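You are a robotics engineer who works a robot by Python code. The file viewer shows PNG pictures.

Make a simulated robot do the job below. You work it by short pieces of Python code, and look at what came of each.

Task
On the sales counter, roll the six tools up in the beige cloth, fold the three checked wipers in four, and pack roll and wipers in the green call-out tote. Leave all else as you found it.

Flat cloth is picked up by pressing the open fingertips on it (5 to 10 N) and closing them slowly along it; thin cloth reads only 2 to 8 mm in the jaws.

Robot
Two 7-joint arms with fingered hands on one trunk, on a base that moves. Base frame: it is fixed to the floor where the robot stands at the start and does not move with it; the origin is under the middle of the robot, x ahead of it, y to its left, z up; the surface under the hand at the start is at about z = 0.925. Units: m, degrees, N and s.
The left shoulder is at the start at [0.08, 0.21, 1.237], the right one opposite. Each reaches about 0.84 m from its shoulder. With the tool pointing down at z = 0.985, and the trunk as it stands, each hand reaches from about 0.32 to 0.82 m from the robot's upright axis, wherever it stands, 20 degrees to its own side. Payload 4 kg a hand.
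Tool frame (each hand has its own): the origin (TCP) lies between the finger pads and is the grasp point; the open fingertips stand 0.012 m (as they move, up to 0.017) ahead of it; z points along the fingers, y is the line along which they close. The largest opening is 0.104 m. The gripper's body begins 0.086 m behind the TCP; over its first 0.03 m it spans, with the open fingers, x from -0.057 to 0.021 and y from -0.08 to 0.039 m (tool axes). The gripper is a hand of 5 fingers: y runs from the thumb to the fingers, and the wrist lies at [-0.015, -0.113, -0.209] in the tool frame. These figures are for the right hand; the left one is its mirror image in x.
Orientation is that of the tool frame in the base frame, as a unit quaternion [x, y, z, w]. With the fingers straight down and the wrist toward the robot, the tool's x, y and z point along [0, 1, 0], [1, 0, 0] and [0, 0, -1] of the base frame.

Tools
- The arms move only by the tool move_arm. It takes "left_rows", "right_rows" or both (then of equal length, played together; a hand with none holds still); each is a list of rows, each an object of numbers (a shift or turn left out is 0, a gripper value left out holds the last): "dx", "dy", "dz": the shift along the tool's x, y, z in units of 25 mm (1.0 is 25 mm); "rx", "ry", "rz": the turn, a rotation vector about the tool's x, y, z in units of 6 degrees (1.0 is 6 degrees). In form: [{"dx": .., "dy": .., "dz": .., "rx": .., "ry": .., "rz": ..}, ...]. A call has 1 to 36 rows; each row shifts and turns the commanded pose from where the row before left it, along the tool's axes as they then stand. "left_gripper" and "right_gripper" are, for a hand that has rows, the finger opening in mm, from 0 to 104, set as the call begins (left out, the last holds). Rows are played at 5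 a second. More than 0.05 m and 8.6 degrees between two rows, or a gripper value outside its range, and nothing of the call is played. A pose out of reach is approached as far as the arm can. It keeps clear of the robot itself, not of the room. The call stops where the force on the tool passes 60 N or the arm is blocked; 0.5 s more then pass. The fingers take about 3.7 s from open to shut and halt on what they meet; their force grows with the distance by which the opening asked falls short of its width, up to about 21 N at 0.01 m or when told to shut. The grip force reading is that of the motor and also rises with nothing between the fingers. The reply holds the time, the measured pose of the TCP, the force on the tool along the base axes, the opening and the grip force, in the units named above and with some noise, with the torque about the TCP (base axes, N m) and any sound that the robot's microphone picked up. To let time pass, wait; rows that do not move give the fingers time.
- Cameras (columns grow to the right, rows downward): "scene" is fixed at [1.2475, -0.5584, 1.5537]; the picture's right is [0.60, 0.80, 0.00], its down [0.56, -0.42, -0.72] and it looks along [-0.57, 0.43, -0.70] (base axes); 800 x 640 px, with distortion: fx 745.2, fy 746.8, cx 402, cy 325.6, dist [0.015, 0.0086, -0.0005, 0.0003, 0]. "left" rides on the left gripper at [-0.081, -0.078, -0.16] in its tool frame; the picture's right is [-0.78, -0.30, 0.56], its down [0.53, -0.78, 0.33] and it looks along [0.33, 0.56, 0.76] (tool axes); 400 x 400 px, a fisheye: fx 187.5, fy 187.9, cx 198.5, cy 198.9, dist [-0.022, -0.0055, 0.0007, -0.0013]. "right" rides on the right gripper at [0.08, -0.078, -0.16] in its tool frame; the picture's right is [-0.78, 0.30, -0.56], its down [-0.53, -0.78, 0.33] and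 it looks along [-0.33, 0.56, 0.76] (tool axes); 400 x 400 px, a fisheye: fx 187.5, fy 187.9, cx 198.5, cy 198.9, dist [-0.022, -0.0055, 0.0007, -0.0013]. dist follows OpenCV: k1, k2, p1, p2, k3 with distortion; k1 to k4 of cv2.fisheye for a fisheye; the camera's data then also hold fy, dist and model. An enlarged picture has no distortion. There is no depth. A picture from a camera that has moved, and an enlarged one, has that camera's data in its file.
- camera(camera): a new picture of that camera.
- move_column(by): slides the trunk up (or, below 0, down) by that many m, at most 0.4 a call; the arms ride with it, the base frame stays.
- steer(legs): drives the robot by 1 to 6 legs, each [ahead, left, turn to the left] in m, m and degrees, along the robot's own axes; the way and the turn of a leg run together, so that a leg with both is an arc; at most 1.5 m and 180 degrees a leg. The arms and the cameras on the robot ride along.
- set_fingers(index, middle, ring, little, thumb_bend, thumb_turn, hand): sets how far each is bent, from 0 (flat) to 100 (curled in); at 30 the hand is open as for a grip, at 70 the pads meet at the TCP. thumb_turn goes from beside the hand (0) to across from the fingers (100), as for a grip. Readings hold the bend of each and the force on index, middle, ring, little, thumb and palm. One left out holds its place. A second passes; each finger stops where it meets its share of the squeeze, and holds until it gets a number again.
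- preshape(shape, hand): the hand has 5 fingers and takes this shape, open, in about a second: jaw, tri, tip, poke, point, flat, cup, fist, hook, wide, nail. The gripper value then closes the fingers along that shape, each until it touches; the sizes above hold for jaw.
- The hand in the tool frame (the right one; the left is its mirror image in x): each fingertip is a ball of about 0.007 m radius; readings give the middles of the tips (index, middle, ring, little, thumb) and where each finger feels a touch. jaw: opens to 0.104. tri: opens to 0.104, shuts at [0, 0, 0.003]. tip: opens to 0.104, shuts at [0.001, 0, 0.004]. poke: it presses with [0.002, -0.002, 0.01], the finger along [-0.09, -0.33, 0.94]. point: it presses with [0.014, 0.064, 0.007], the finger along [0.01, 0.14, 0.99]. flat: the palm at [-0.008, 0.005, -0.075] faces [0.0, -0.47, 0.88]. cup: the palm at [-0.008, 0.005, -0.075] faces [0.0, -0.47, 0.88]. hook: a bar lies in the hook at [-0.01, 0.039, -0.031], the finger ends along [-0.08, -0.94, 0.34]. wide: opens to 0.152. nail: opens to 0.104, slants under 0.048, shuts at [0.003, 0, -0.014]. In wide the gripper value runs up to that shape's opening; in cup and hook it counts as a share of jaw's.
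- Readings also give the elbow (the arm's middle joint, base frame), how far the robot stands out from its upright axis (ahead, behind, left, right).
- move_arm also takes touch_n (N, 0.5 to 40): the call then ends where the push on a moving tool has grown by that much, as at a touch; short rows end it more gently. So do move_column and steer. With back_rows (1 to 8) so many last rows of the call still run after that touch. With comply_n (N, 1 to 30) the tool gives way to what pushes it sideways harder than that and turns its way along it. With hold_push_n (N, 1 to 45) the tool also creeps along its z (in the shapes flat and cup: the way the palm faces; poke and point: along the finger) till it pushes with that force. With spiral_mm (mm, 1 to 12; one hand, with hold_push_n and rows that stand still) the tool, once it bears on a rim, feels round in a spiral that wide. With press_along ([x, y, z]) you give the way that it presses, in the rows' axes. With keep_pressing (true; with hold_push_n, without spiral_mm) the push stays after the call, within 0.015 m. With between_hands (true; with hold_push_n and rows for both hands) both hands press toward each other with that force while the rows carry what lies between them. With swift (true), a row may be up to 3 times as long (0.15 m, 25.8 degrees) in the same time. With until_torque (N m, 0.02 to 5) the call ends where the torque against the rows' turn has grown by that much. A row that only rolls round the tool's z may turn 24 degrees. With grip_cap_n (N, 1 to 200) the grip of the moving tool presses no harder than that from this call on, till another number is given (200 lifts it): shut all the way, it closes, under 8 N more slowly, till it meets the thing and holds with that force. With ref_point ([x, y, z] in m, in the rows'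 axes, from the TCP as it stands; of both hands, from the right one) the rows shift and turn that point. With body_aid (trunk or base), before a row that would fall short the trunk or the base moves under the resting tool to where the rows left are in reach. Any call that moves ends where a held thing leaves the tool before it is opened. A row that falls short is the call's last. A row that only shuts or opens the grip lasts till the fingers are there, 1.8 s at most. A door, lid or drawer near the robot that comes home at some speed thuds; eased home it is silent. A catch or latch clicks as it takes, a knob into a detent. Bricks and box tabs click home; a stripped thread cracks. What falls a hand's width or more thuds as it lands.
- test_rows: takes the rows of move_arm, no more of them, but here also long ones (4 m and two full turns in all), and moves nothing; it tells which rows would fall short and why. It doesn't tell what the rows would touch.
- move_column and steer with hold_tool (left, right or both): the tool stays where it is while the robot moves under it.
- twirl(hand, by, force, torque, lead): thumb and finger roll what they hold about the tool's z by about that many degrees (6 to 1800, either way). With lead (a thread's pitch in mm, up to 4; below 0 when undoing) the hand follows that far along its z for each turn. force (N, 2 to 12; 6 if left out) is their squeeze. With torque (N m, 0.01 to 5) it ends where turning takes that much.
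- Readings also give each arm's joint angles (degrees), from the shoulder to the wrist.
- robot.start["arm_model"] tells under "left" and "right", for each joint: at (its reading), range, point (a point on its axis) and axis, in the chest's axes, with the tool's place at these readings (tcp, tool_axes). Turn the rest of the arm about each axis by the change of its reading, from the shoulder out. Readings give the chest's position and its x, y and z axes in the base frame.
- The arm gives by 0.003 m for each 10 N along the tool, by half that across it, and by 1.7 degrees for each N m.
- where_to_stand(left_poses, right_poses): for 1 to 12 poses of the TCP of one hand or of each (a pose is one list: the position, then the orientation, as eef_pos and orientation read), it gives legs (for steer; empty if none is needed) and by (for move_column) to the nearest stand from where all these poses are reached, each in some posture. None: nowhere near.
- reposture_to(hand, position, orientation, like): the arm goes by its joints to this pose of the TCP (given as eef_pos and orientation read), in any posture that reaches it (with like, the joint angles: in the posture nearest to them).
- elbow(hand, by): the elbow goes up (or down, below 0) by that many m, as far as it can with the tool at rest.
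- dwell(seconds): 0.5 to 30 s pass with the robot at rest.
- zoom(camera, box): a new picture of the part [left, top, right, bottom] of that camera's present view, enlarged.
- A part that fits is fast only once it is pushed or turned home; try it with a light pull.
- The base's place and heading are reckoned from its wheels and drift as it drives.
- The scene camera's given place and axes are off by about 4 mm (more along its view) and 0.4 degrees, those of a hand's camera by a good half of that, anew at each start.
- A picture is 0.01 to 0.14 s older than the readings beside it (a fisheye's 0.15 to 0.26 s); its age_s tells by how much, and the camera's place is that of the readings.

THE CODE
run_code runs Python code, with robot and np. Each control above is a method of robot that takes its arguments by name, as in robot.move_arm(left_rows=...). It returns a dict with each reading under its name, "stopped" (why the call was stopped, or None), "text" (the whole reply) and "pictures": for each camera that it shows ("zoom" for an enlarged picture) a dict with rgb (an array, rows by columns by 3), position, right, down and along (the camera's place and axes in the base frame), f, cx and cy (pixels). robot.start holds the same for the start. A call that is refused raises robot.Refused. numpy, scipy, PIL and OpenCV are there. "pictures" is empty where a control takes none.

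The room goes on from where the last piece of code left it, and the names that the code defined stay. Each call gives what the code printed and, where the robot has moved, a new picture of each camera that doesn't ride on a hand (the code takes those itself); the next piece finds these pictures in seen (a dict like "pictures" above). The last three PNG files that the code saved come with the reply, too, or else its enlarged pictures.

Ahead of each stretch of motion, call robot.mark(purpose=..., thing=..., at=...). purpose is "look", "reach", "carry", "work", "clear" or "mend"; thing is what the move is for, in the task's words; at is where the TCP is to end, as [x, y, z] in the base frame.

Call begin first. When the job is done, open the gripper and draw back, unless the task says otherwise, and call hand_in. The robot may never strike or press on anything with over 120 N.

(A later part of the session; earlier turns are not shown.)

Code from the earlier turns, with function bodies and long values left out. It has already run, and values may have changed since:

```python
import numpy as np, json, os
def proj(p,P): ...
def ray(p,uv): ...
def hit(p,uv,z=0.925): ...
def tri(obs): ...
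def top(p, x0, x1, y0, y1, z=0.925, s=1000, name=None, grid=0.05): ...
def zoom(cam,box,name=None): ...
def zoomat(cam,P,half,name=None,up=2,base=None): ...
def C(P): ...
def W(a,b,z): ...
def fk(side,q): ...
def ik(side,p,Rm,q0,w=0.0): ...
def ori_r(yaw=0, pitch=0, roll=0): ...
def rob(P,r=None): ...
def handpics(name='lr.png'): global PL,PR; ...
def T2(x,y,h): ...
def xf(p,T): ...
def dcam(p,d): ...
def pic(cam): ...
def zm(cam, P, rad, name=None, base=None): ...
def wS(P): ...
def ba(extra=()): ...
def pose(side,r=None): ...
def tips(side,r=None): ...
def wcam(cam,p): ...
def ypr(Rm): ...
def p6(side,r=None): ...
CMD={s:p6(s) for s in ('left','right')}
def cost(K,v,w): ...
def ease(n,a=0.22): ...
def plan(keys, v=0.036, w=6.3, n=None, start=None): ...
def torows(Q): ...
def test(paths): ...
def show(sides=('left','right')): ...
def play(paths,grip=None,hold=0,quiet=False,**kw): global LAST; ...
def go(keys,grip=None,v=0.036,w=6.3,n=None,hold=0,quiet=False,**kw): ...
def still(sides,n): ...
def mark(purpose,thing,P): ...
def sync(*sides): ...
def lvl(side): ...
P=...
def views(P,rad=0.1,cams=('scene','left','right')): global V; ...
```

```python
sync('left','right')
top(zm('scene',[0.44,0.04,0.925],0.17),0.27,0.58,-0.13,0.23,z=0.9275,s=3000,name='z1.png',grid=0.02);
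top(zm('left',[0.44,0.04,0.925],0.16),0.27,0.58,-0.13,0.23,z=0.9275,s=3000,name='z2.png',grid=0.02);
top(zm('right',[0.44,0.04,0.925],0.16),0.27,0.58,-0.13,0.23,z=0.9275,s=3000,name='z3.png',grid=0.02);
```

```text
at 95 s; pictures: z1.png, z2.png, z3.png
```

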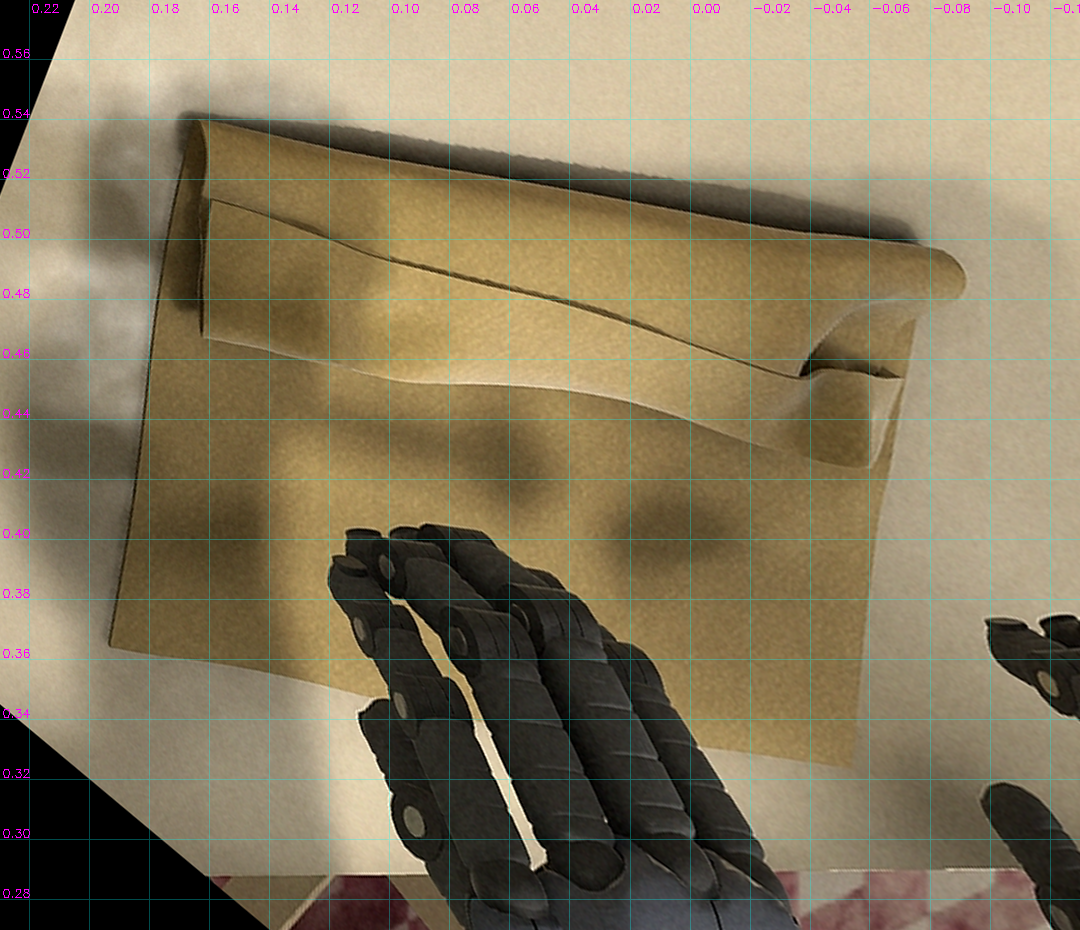

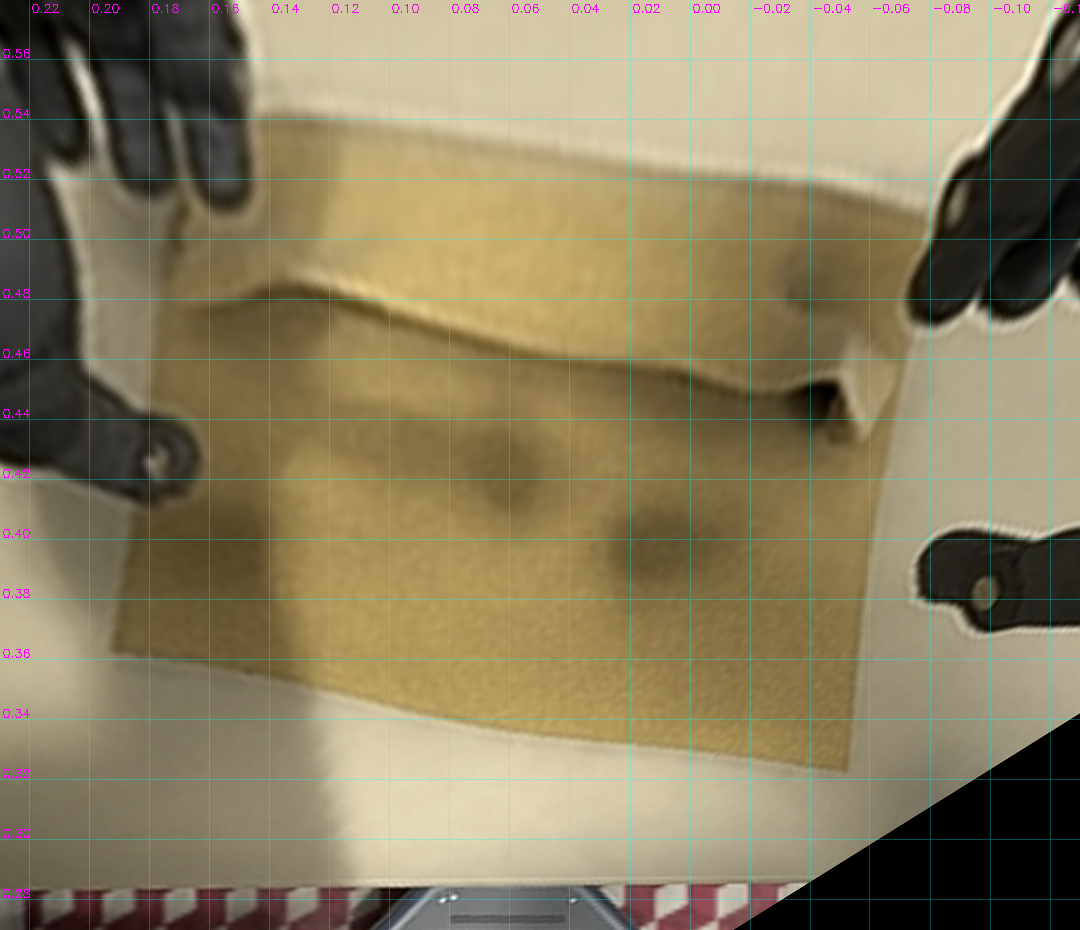

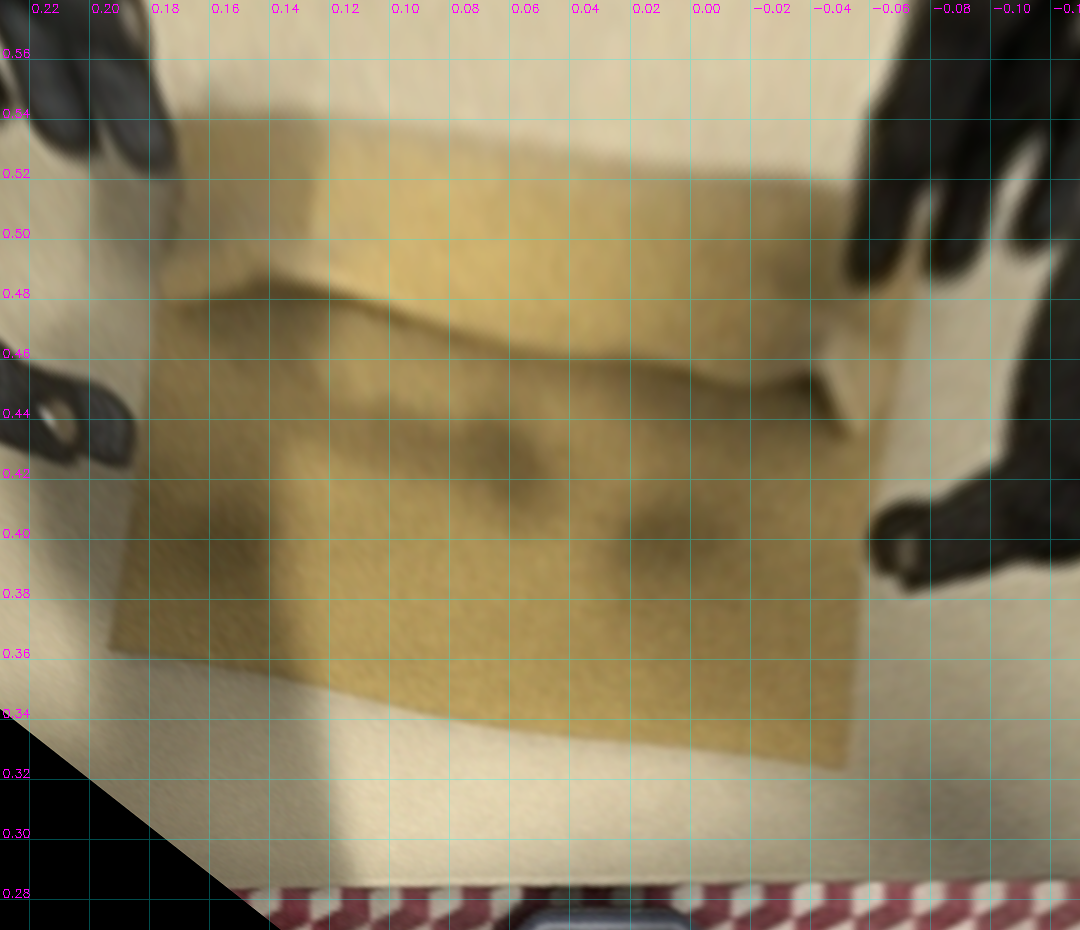

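```python
def levelpitch(side,w): return np.degrees({'left':0.00135,'right':0.0016}[side]/(w/1000+0.014))
pl,pr=levelpitch('left',32),levelpitch('right',32); print(pl,pr)
mark('reach','the beige cloth (free edge)',[0.383,0.150,0.937])
P=plan({'left':[[0.39,0.149,0.965,-16,3,0],[0.383,0.150,0.9375,-17,pl,0]],'right':[[0.362,-0.026,0.965,0,3,0],[0.357,-0.023,0.9375,-1,pr,0]]},v=0.018,w=4)
test(P)
play(P,grip={'left':32,'right':32},quiet=True)
play(still(['left','right'],4),hold_push_n=10)
print(tips('left'),lvl('left'),tips('right'),lvl('right'))
zm('left',[0.38,0.15,0.935],0.06,'z1.png'); zm('right',[0.36,-0.02,0.935],0.06,'z2.png');
```

```text
1.6815065726665466 1.9928966787159068
every row is in reach
left fingertips at the last pose, as now bent (base frame): [[0.979, 0.038, 0.936], [0.994, 0.029, 0.936], [1.008, 0.019, 0.94], [1.019, 0.011, 0.952], [1.016, 0.085, 0.935]]
right fingertips at the last pose, as now bent (base frame): [[0.837, 0.1, 0.935], [0.82, 0.105, 0.935], [0.805, 0.109, 0.939], [0.789, 0.112, 0.951], [0.847, 0.159, 0.934]]
left [  0.3813   0.1508   0.9376 -17.058    1.5581  -0.0278] err mm [-1.7  0.8  0.1] F [1.2, -0.2, 9.2] open 0.0334 grip 0.0 ff [0.0, 0.0, 0.1, 0.0, 1.0, 0.1] elbow [0.054 0.241 0.939] q [-79.6, -6.1, 74.6, 131.0, 11.9, -90.7, -5.4]
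right [ 0.357  -0.0225  0.9378 -0.7746  1.703   0.2375] err mm [-0.   0.5  0.3] F [0.3, -0.4, 9.6] open 0.0326 grip 0.1 ff [0.0, 0.1, 0.0, 0.1, 0.2, 0.0] elbow [ 0.143 -0.242  0.945] q [10.2, 14.8, -64.5, 122.6, -18.9, -105.4, 48.1]
  | left_touch: [-, -, -, -, [-0.003, -0.0258, 0.0122]]
  | left joints allow a turn about the tool's z of: [40.0, -110.0]
  | right joints allow a turn about the tool's z of: [10.0, -260.0]
[[0.4012 0.1383 0.9344]
 [0.4071 0.1544 0.9343]
 [0.4102 0.1702 0.9382]
 [0.4156 0.1843 0.9499]
 [0.3603 0.1587 0.9348]] -0.0004141065136665789 [[ 0.3804 -0.0169  0.9351]
 [ 0.3797 -0.0337  0.9348]
 [ 0.3806 -0.05    0.9386]
 [ 0.3812 -0.066   0.951 ]
 [ 0.3336 -0.0226  0.9342]] 0.0007749786115038848
at 98 s; pictures: scene, z1.png, z2.png
```

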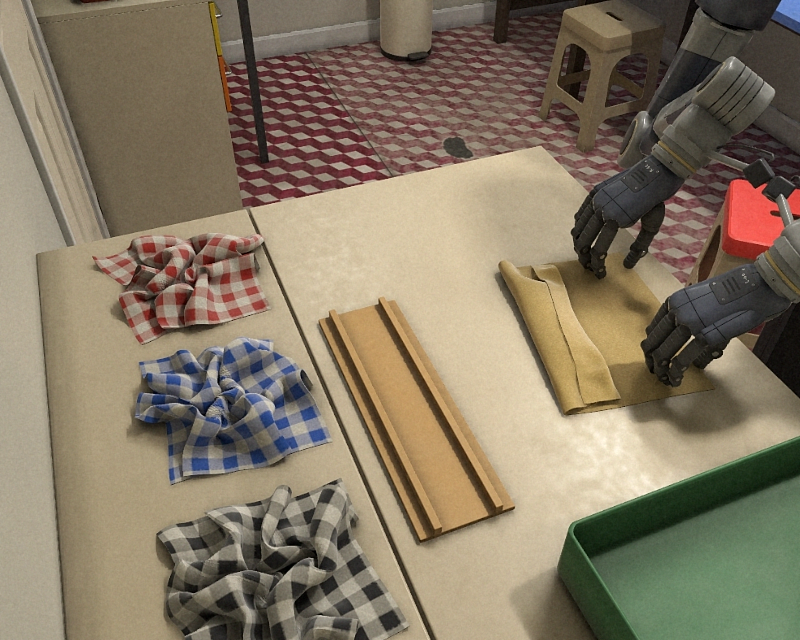

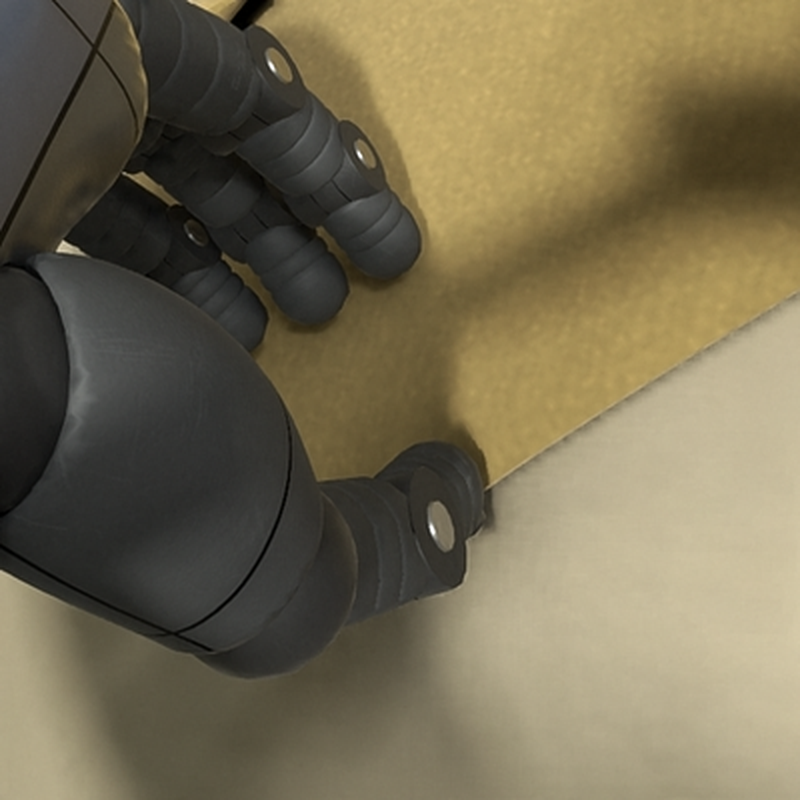

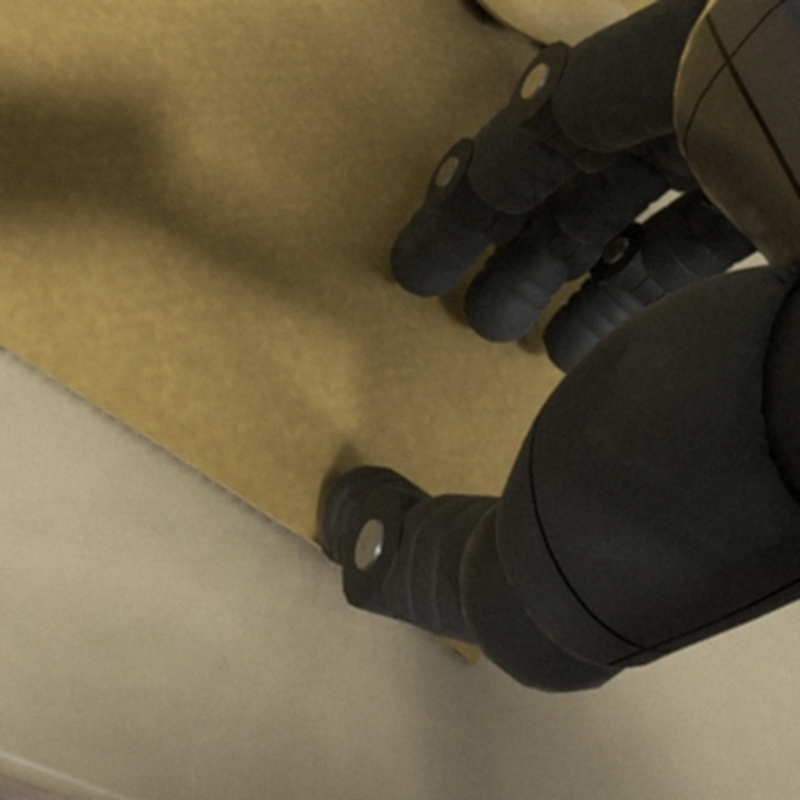

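```python
mark('work','the beige cloth (pinch its free edge)',[0.383,0.150,0.937])
play(still(['left','right'],9),grip={'left':0,'right':0},hold_push_n=9,grip_cap_n=7.5)
print(tips('left'),tips('right'))
zm('left',[0.39,0.14,0.935],0.06,'z1.png'); zm('right',[0.365,-0.01,0.935],0.06,'z2.png');
top(zm('scene',[0.44,0.04,0.925],0.17),0.27,0.58,-0.13,0.23,z=0.9275,s=3000,name='z3.png',grid=0.02);
```

```text
left [  0.3811   0.1507   0.9382 -16.9475   1.9205  -0.0446] err mm [-1.9  0.7  0.7] F [-0.5, -0.2, 9.4] open 0.0 grip 7.4 ff [0.0, 0.1, 0.0, 0.0, 0.0, 0.0] elbow [0.054 0.244 0.94 ] q [-79.4, -6.7, 74.1, 131.1, 12.3, -90.2, -4.9]
right [ 0.3561 -0.0231  0.9377 -0.7718  1.9617  0.042 ] err mm [-0.9 -0.1  0.2] F [1.0, -0.2, 6.8] open 0.0 grip 7.5 ff [0.0, 0.0, 0.0, 0.1, 0.1, 0.0] elbow [ 0.14  -0.242  0.944] q [10.4, 14.2, -64.8, 122.7, -19.7, -105.1, 47.8]
  | left joints allow a turn about the tool's z of: [40.0, -110.0]
  | right joints allow a turn about the tool's z of: [10.0, -260.0]
[[0.3804 0.1428 0.9344]
 [0.3845 0.1616 0.9343]
 [0.389  0.1778 0.937 ]
 [0.3947 0.1902 0.9501]
 [0.3775 0.153  0.9338]] [[ 0.3562 -0.0172  0.9349]
 [ 0.3553 -0.0341  0.9332]
 [ 0.3556 -0.051   0.9386]
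 [ 0.3568 -0.0662  0.9494]
 [ 0.3487 -0.0218  0.9338]]
at 102 s; pictures: scene, z1.png, z2.png, z3.png
```

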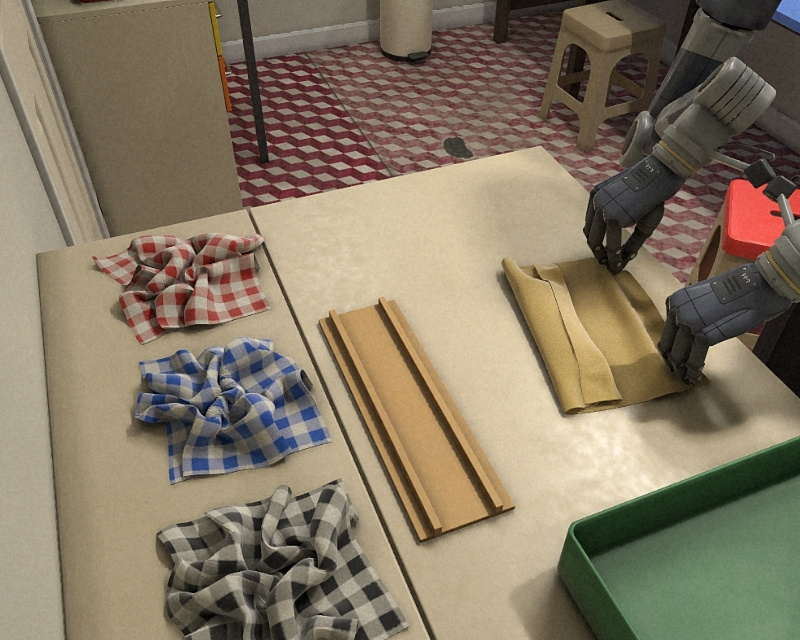

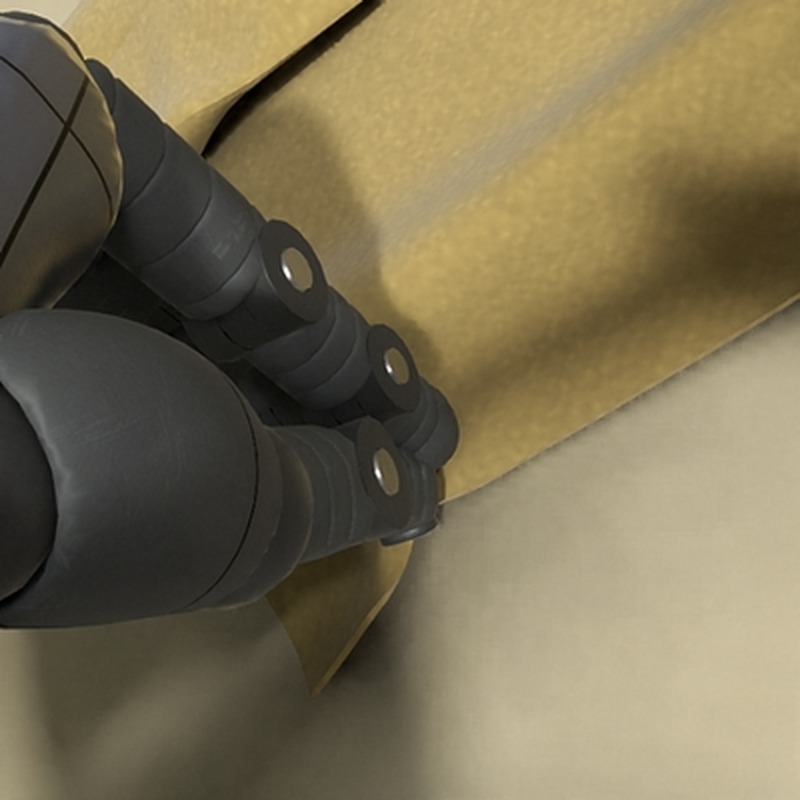

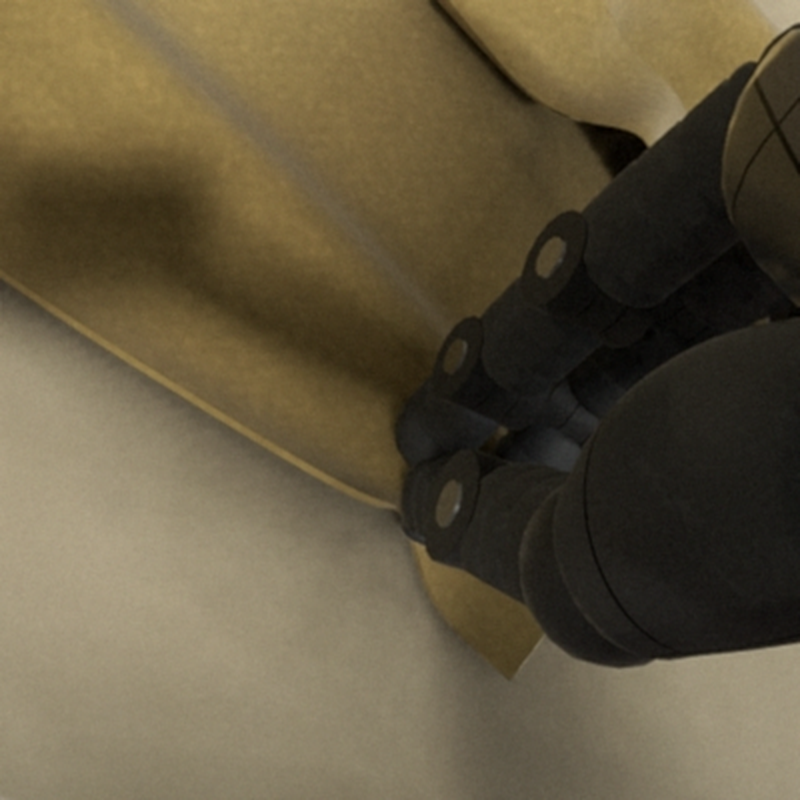

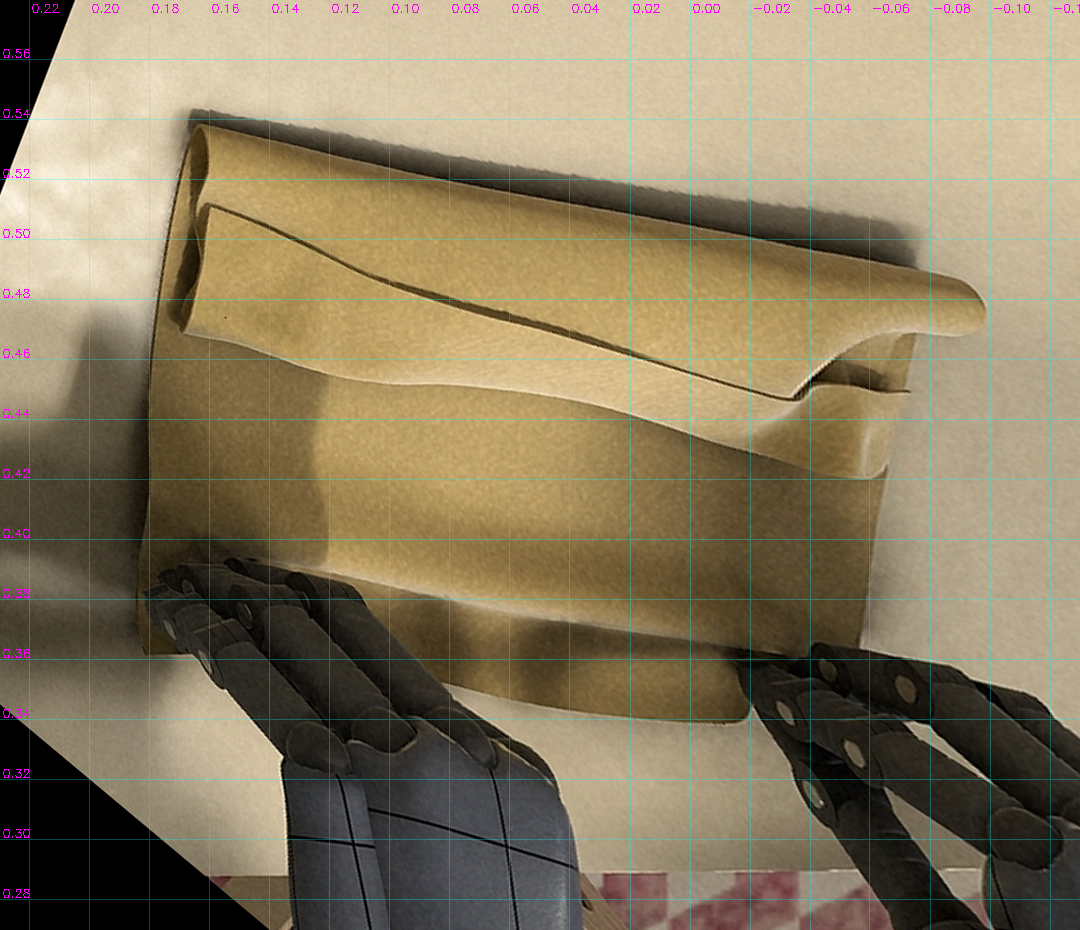

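```python
def unpress(*sides,d=0.0045):
    for s in sides: CMD[s]=p6(s); CMD[s][2]-=d
unpress('left','right')
mark('work','the beige cloth (wind it over the tools)',[0.39,0.149,0.967])
go({'left':[[0.389,0.149,0.967,-17,0,0]],'right':[[0.364,-0.024,0.967,-1,0,0]]},v=0.01,grip_cap_n=12)
views([0.40,0.06,0.95])
```

```text
left [  0.3912   0.1494   0.9691 -17.0568  -0.5673   0.3135] err mm [2.2 0.4 2.1] F [-0.7, 1.7, -0.2] open 0.0 grip 2.8 ff [0.0, 0.1, 0.1, 0.0, 0.1, 0.0] elbow [0.107 0.102 0.957] q [-65.4, 22.3, 69.6, 130.6, -6.1, -104.3, -29.6]
right [ 0.3651 -0.0236  0.968  -0.8851 -0.1951 -0.2589] err mm [1.1 0.4 1. ] F [-0.5, -0.6, -0.6] open 0.0 grip 2.8 ff [0.2, 0.0, 0.0, 0.0, 0.0, 0.0] elbow [ 0.196 -0.236  0.961] q [3.5, 25.1, -57.5, 122.8, -10.1, -114.8, 50.1]
  | left joints allow a turn about the tool's z of: [20.0, -90.0]
  | right joints allow a turn about the tool's z of: [0.0, -260.0]
at 105 s; pictures: scene, z1.png, z2.png, z3.png
```

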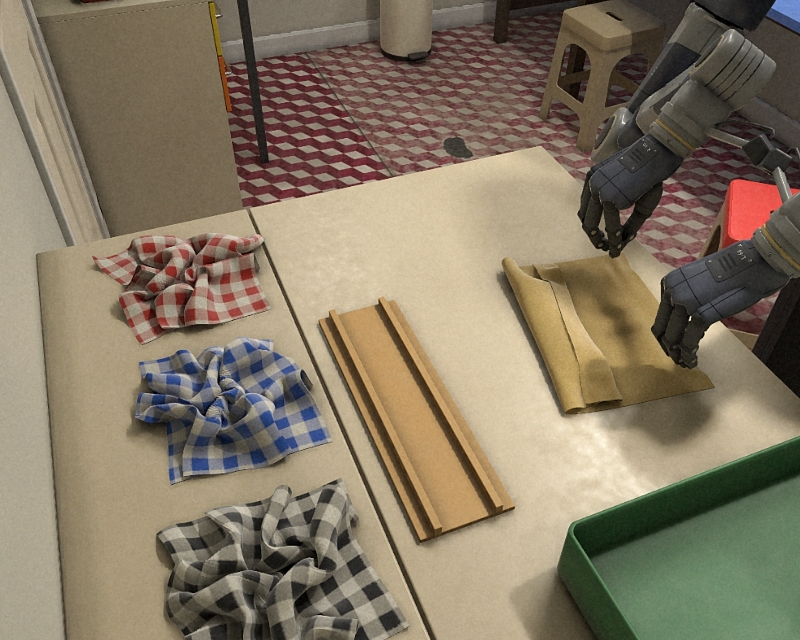

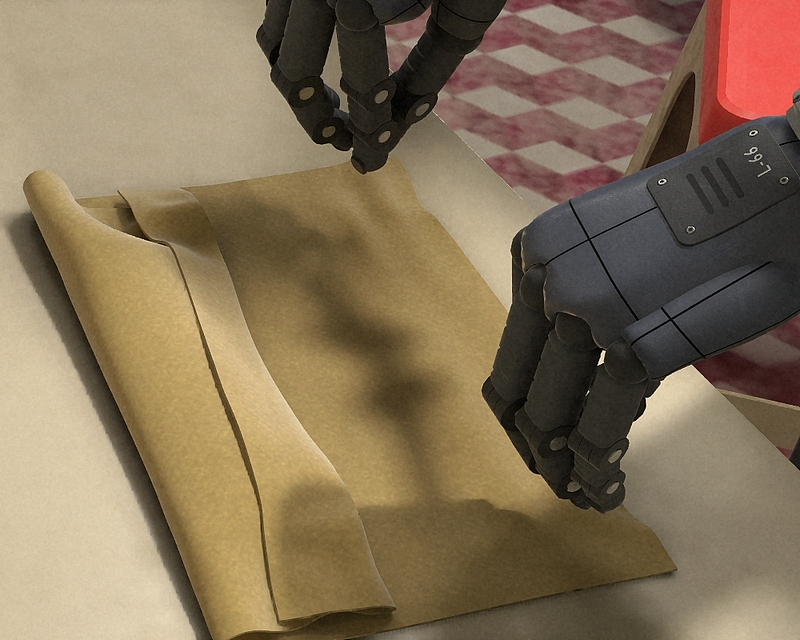

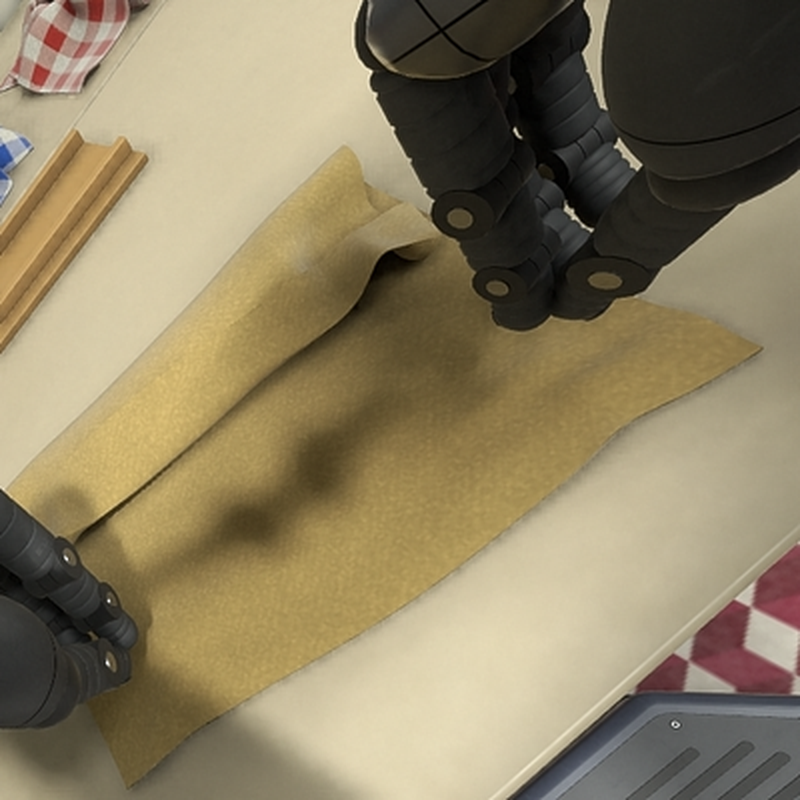

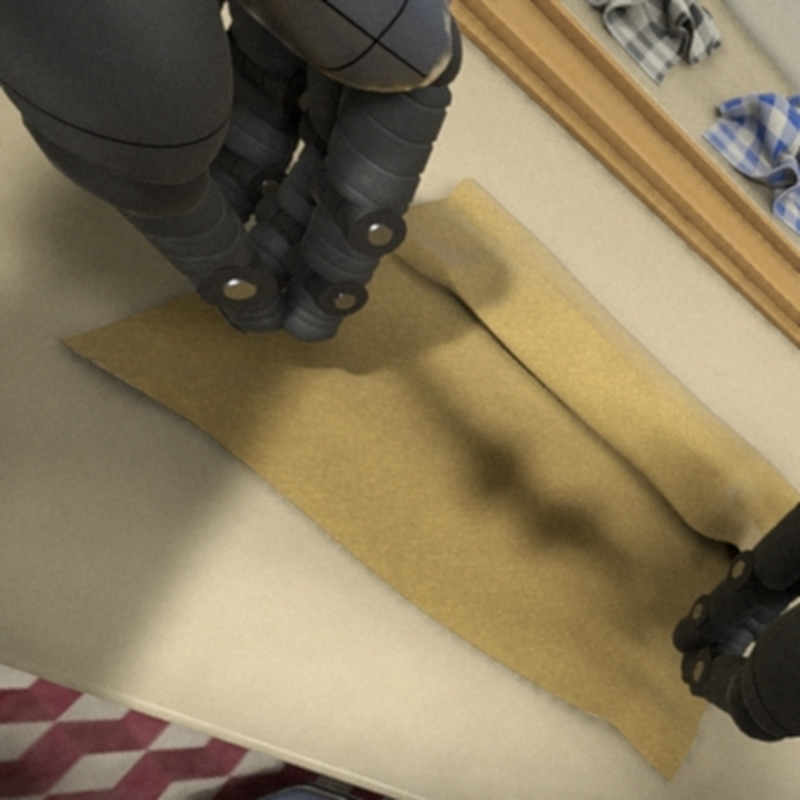

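```python
sync('left','right')
a=top(zm('left',[0.41,0.07,0.925],0.13),0.30,0.56,-0.1,0.22,z=0.9275,s=3000,name='z2.png',grid=0.02)
b=top(zm('right',[0.41,0.07,0.925],0.13),0.30,0.56,-0.1,0.22,z=0.9275,s=3000,name='z3.png',grid=0.02)
```

```text
at 107 s; pictures: z2.png, z3.png
```

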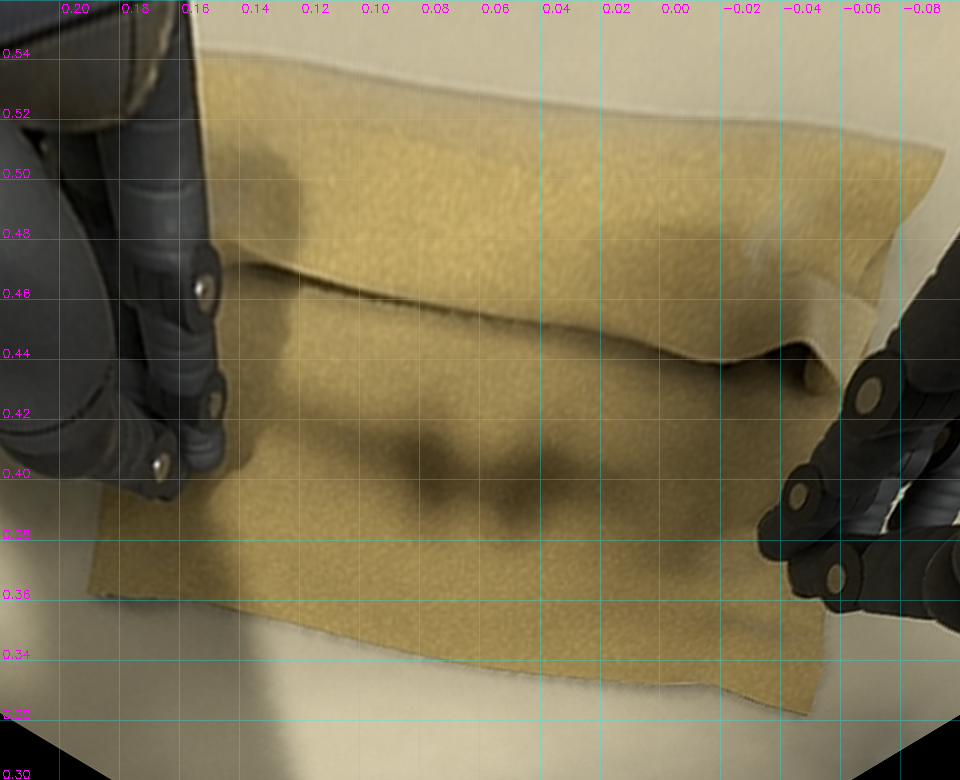

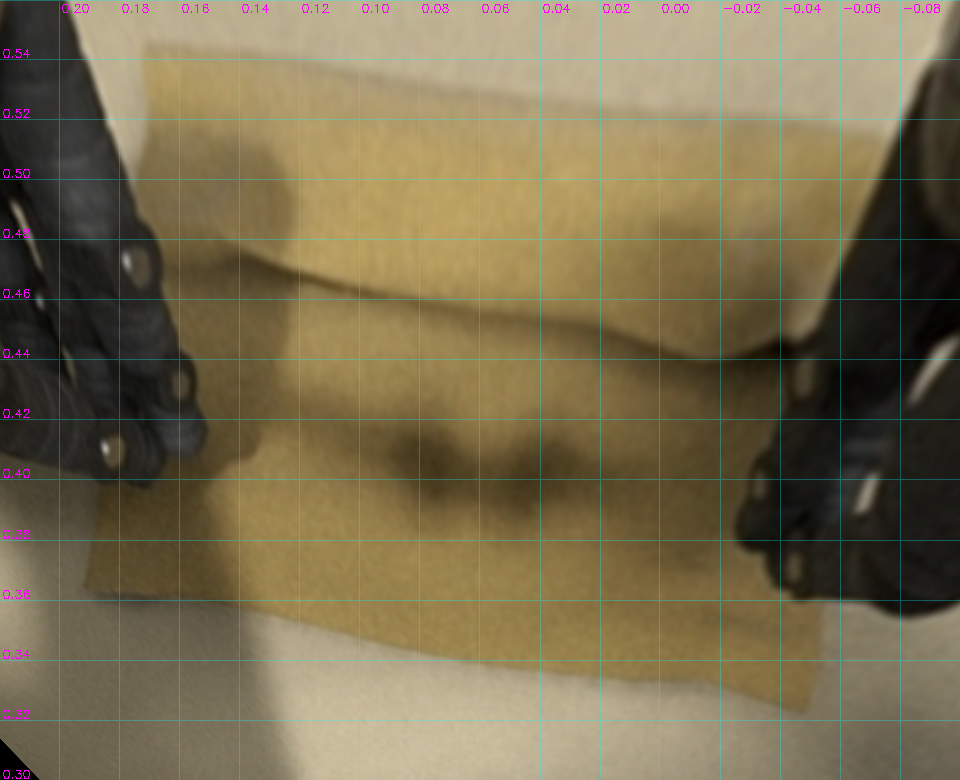

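```python
mark('mend','the beige cloth (pinch its free edge again)',[0.396,0.149,0.937])
go({'left':[[0.396,0.149,0.955,-17,0.6,0],[0.396,0.149,0.9372,-17,0.7,0]],'right':[[0.367,-0.022,0.955,-1,0.8,0],[0.367,-0.022,0.9372,-1,0.9,0]]},n=9,grip={'left':46,'right':46},quiet=True)
play(still(['left','right'],3),hold_push_n=11)
print(lvl('left'),lvl('right'))
play(still(['left','right'],5),grip={'left':26,'right':26},hold_push_n=11,grip_cap_n=7.9)
print(tips('left')[[0,1,4]],tips('right')[[0,1,4]])
zm('left',[0.39,0.14,0.935],0.06,'z1.png'); zm('right',[0.365,-0.01,0.935],0.06,'z2.png');
```

```text
left [  0.3936   0.1485   0.9373 -17.0596   0.5187   0.2688] err mm [-2.4 -0.5  0.1] F [0.1, -1.9, 13.8] open 0.0464 grip 0.0 ff [0.0, 0.0, 0.0, 0.1, 1.9, 0.0] elbow [0.07  0.156 0.942] q [-79.1, 10.1, 80.6, 127.9, 2.8, -94.2, -20.4]
right [ 0.3663 -0.0225  0.9376 -1.342   0.7281  0.5682] err mm [-0.7 -0.5  0.4] F [1.2, -1.3, 13.3] open 0.0458 grip 0.1 ff [0.0, 0.0, 0.0, 0.0, 0.1, 0.0] elbow [ 0.153 -0.242  0.948] q [9.0, 16.6, -61.6, 120.8, -16.2, -105.3, 48.5]
  | left_touch: [-, -, -, -, [-0.0028, -0.0323, 0.0115]]
  | left joints allow a turn about the tool's z of: [40.0, -90.0]
  | right joints allow a turn about the tool's z of: [20.0, -260.0]
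0.0004934750008998012 0.00037758646191243805
left [  0.3951   0.1479   0.9366 -17.0593   1.1644   0.0972] err mm [-0.9 -1.1 -0.6] F [-1.8, -1.6, 12.9] open 0.0196 grip 0.1 ff [0.1, 0.0, 0.1, 0.0, 1.3, 0.0] elbow [0.066 0.166 0.94 ] q [-81.3, 8.1, 82.1, 128.1, 4.3, -92.9, -18.8]
right [ 0.3673 -0.0225  0.9362 -1.3439  1.198   0.5204] err mm [ 0.3 -0.5 -1. ] F [-0.9, -2.3, 11.1] open 0.0216 grip 0.4 ff [0.0, 0.2, 0.0, 0.1, 0.1, 0.0] elbow [ 0.149 -0.242  0.947] q [9.2, 16.0, -62.0, 120.8, -17.0, -104.6, 48.3]
  | left_touch: [-, -, -, -, [-0.0045, -0.0159, 0.0111]]
  | left joints allow a turn about the tool's z of: [40.0, -90.0]
  | right joints allow a turn about the tool's z of: [20.0, -260.0]
[[0.4084 0.1379 0.9338]
 [0.4125 0.1541 0.9337]
 [0.3808 0.1509 0.9336]] [[ 0.3808 -0.0175  0.9335]
 [ 0.3826 -0.0342  0.9332]
 [ 0.3509 -0.0213  0.9348]]
at 113 s; pictures: scene, z1.png, z2.png
```

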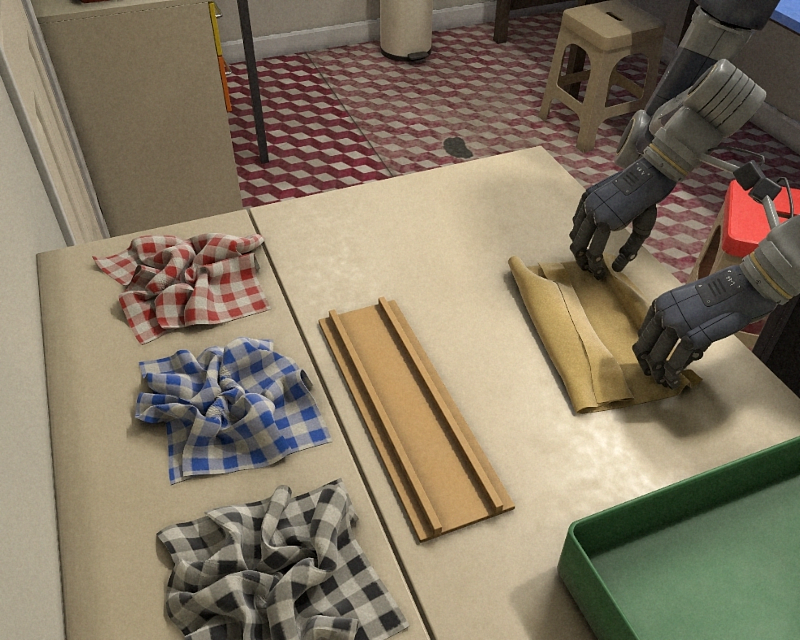

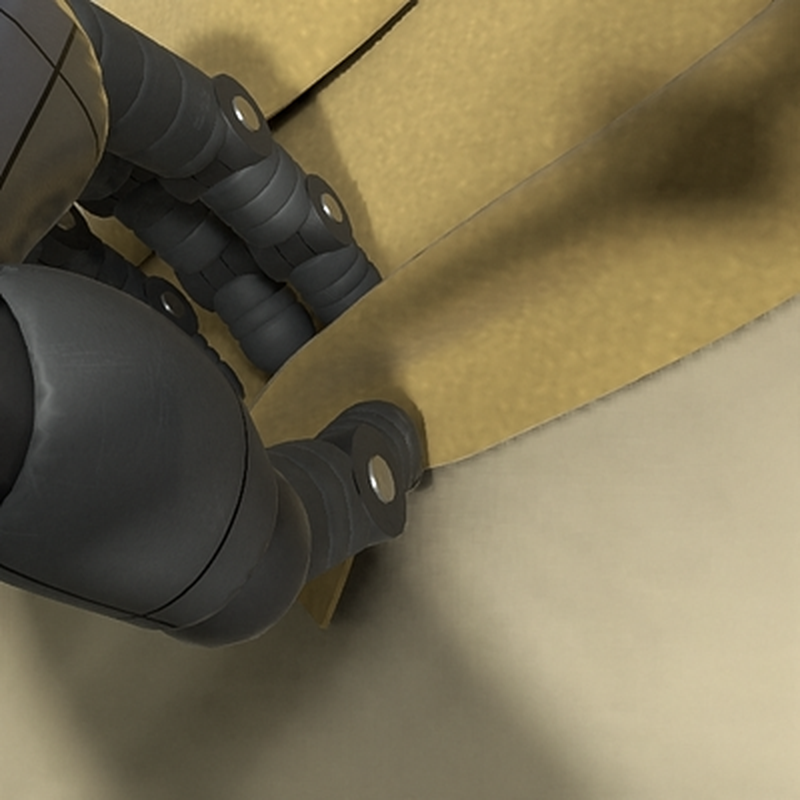

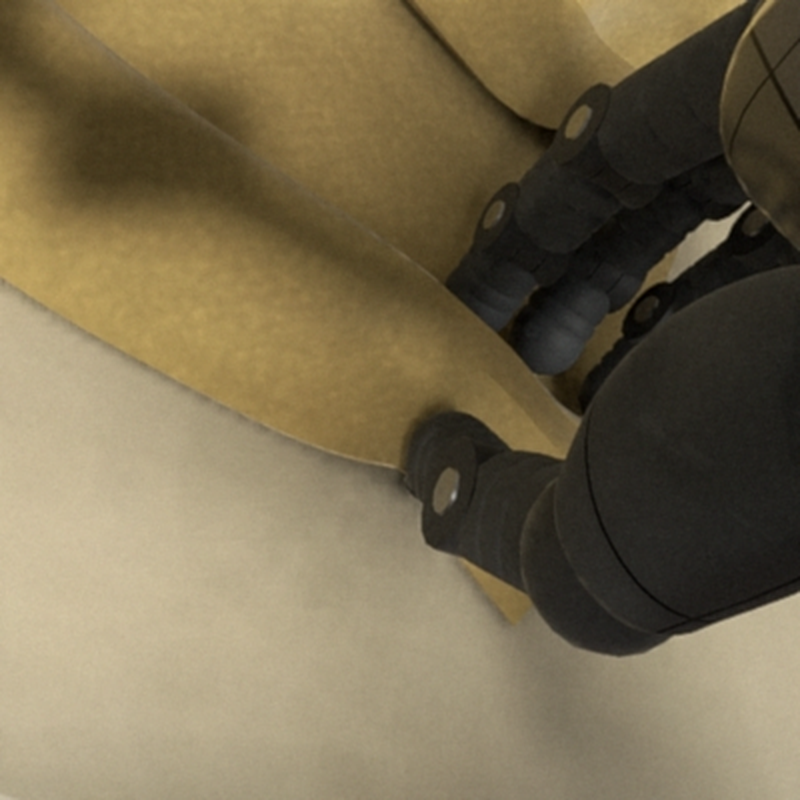

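```python
play(still(['left','right'],6),grip={'left':0,'right':0},hold_push_n=9,grip_cap_n=7.9)
print(tips('left')[[0,1,4]],tips('right')[[0,1,4]])
top(zm('scene',[0.44,0.04,0.925],0.17),0.27,0.58,-0.13,0.23,z=0.9275,s=3000,name='z3.png',grid=0.02);
zm('left',[0.39,0.14,0.935],0.06,'z1.png'); zm('right',[0.365,-0.01,0.935],0.06,'z2.png');
```

```text
left [  0.3959   0.1481   0.9359 -17.059    1.4163   0.0505] err mm [-0.1 -0.9 -1.3] F [-3.0, 0.7, 9.8] open 0.0097 grip 7.5 ff [0.1, 0.0, 0.0, 0.0, 0.0, 0.0] elbow [0.066 0.168 0.94 ] q [-81.6, 7.7, 82.5, 128.0, 4.8, -92.6, -18.5]
right [ 0.3677 -0.0222  0.9356 -1.3453  1.4247  0.5531] err mm [ 0.7 -0.2 -1.6] F [-0.1, -0.8, 9.4] open 0.0088 grip 7.7 ff [0.1, 0.0, 0.1, 0.0, 0.0, 0.0] elbow [ 0.149 -0.242  0.947] q [9.3, 15.8, -62.2, 120.7, -17.5, -104.3, 48.3]
  | left joints allow a turn about the tool's z of: [40.0, -90.0]
  | right joints allow a turn about the tool's z of: [20.0, -260.0]
[[0.402  0.1406 0.9328]
 [0.4066 0.1555 0.9335]
 [0.3896 0.1489 0.9348]] [[ 0.374  -0.016   0.9337]
 [ 0.3733 -0.0339  0.9323]
 [ 0.3595 -0.0209  0.9339]]
at 115 s; pictures: scene, z3.png, z1.png, z2.png
```

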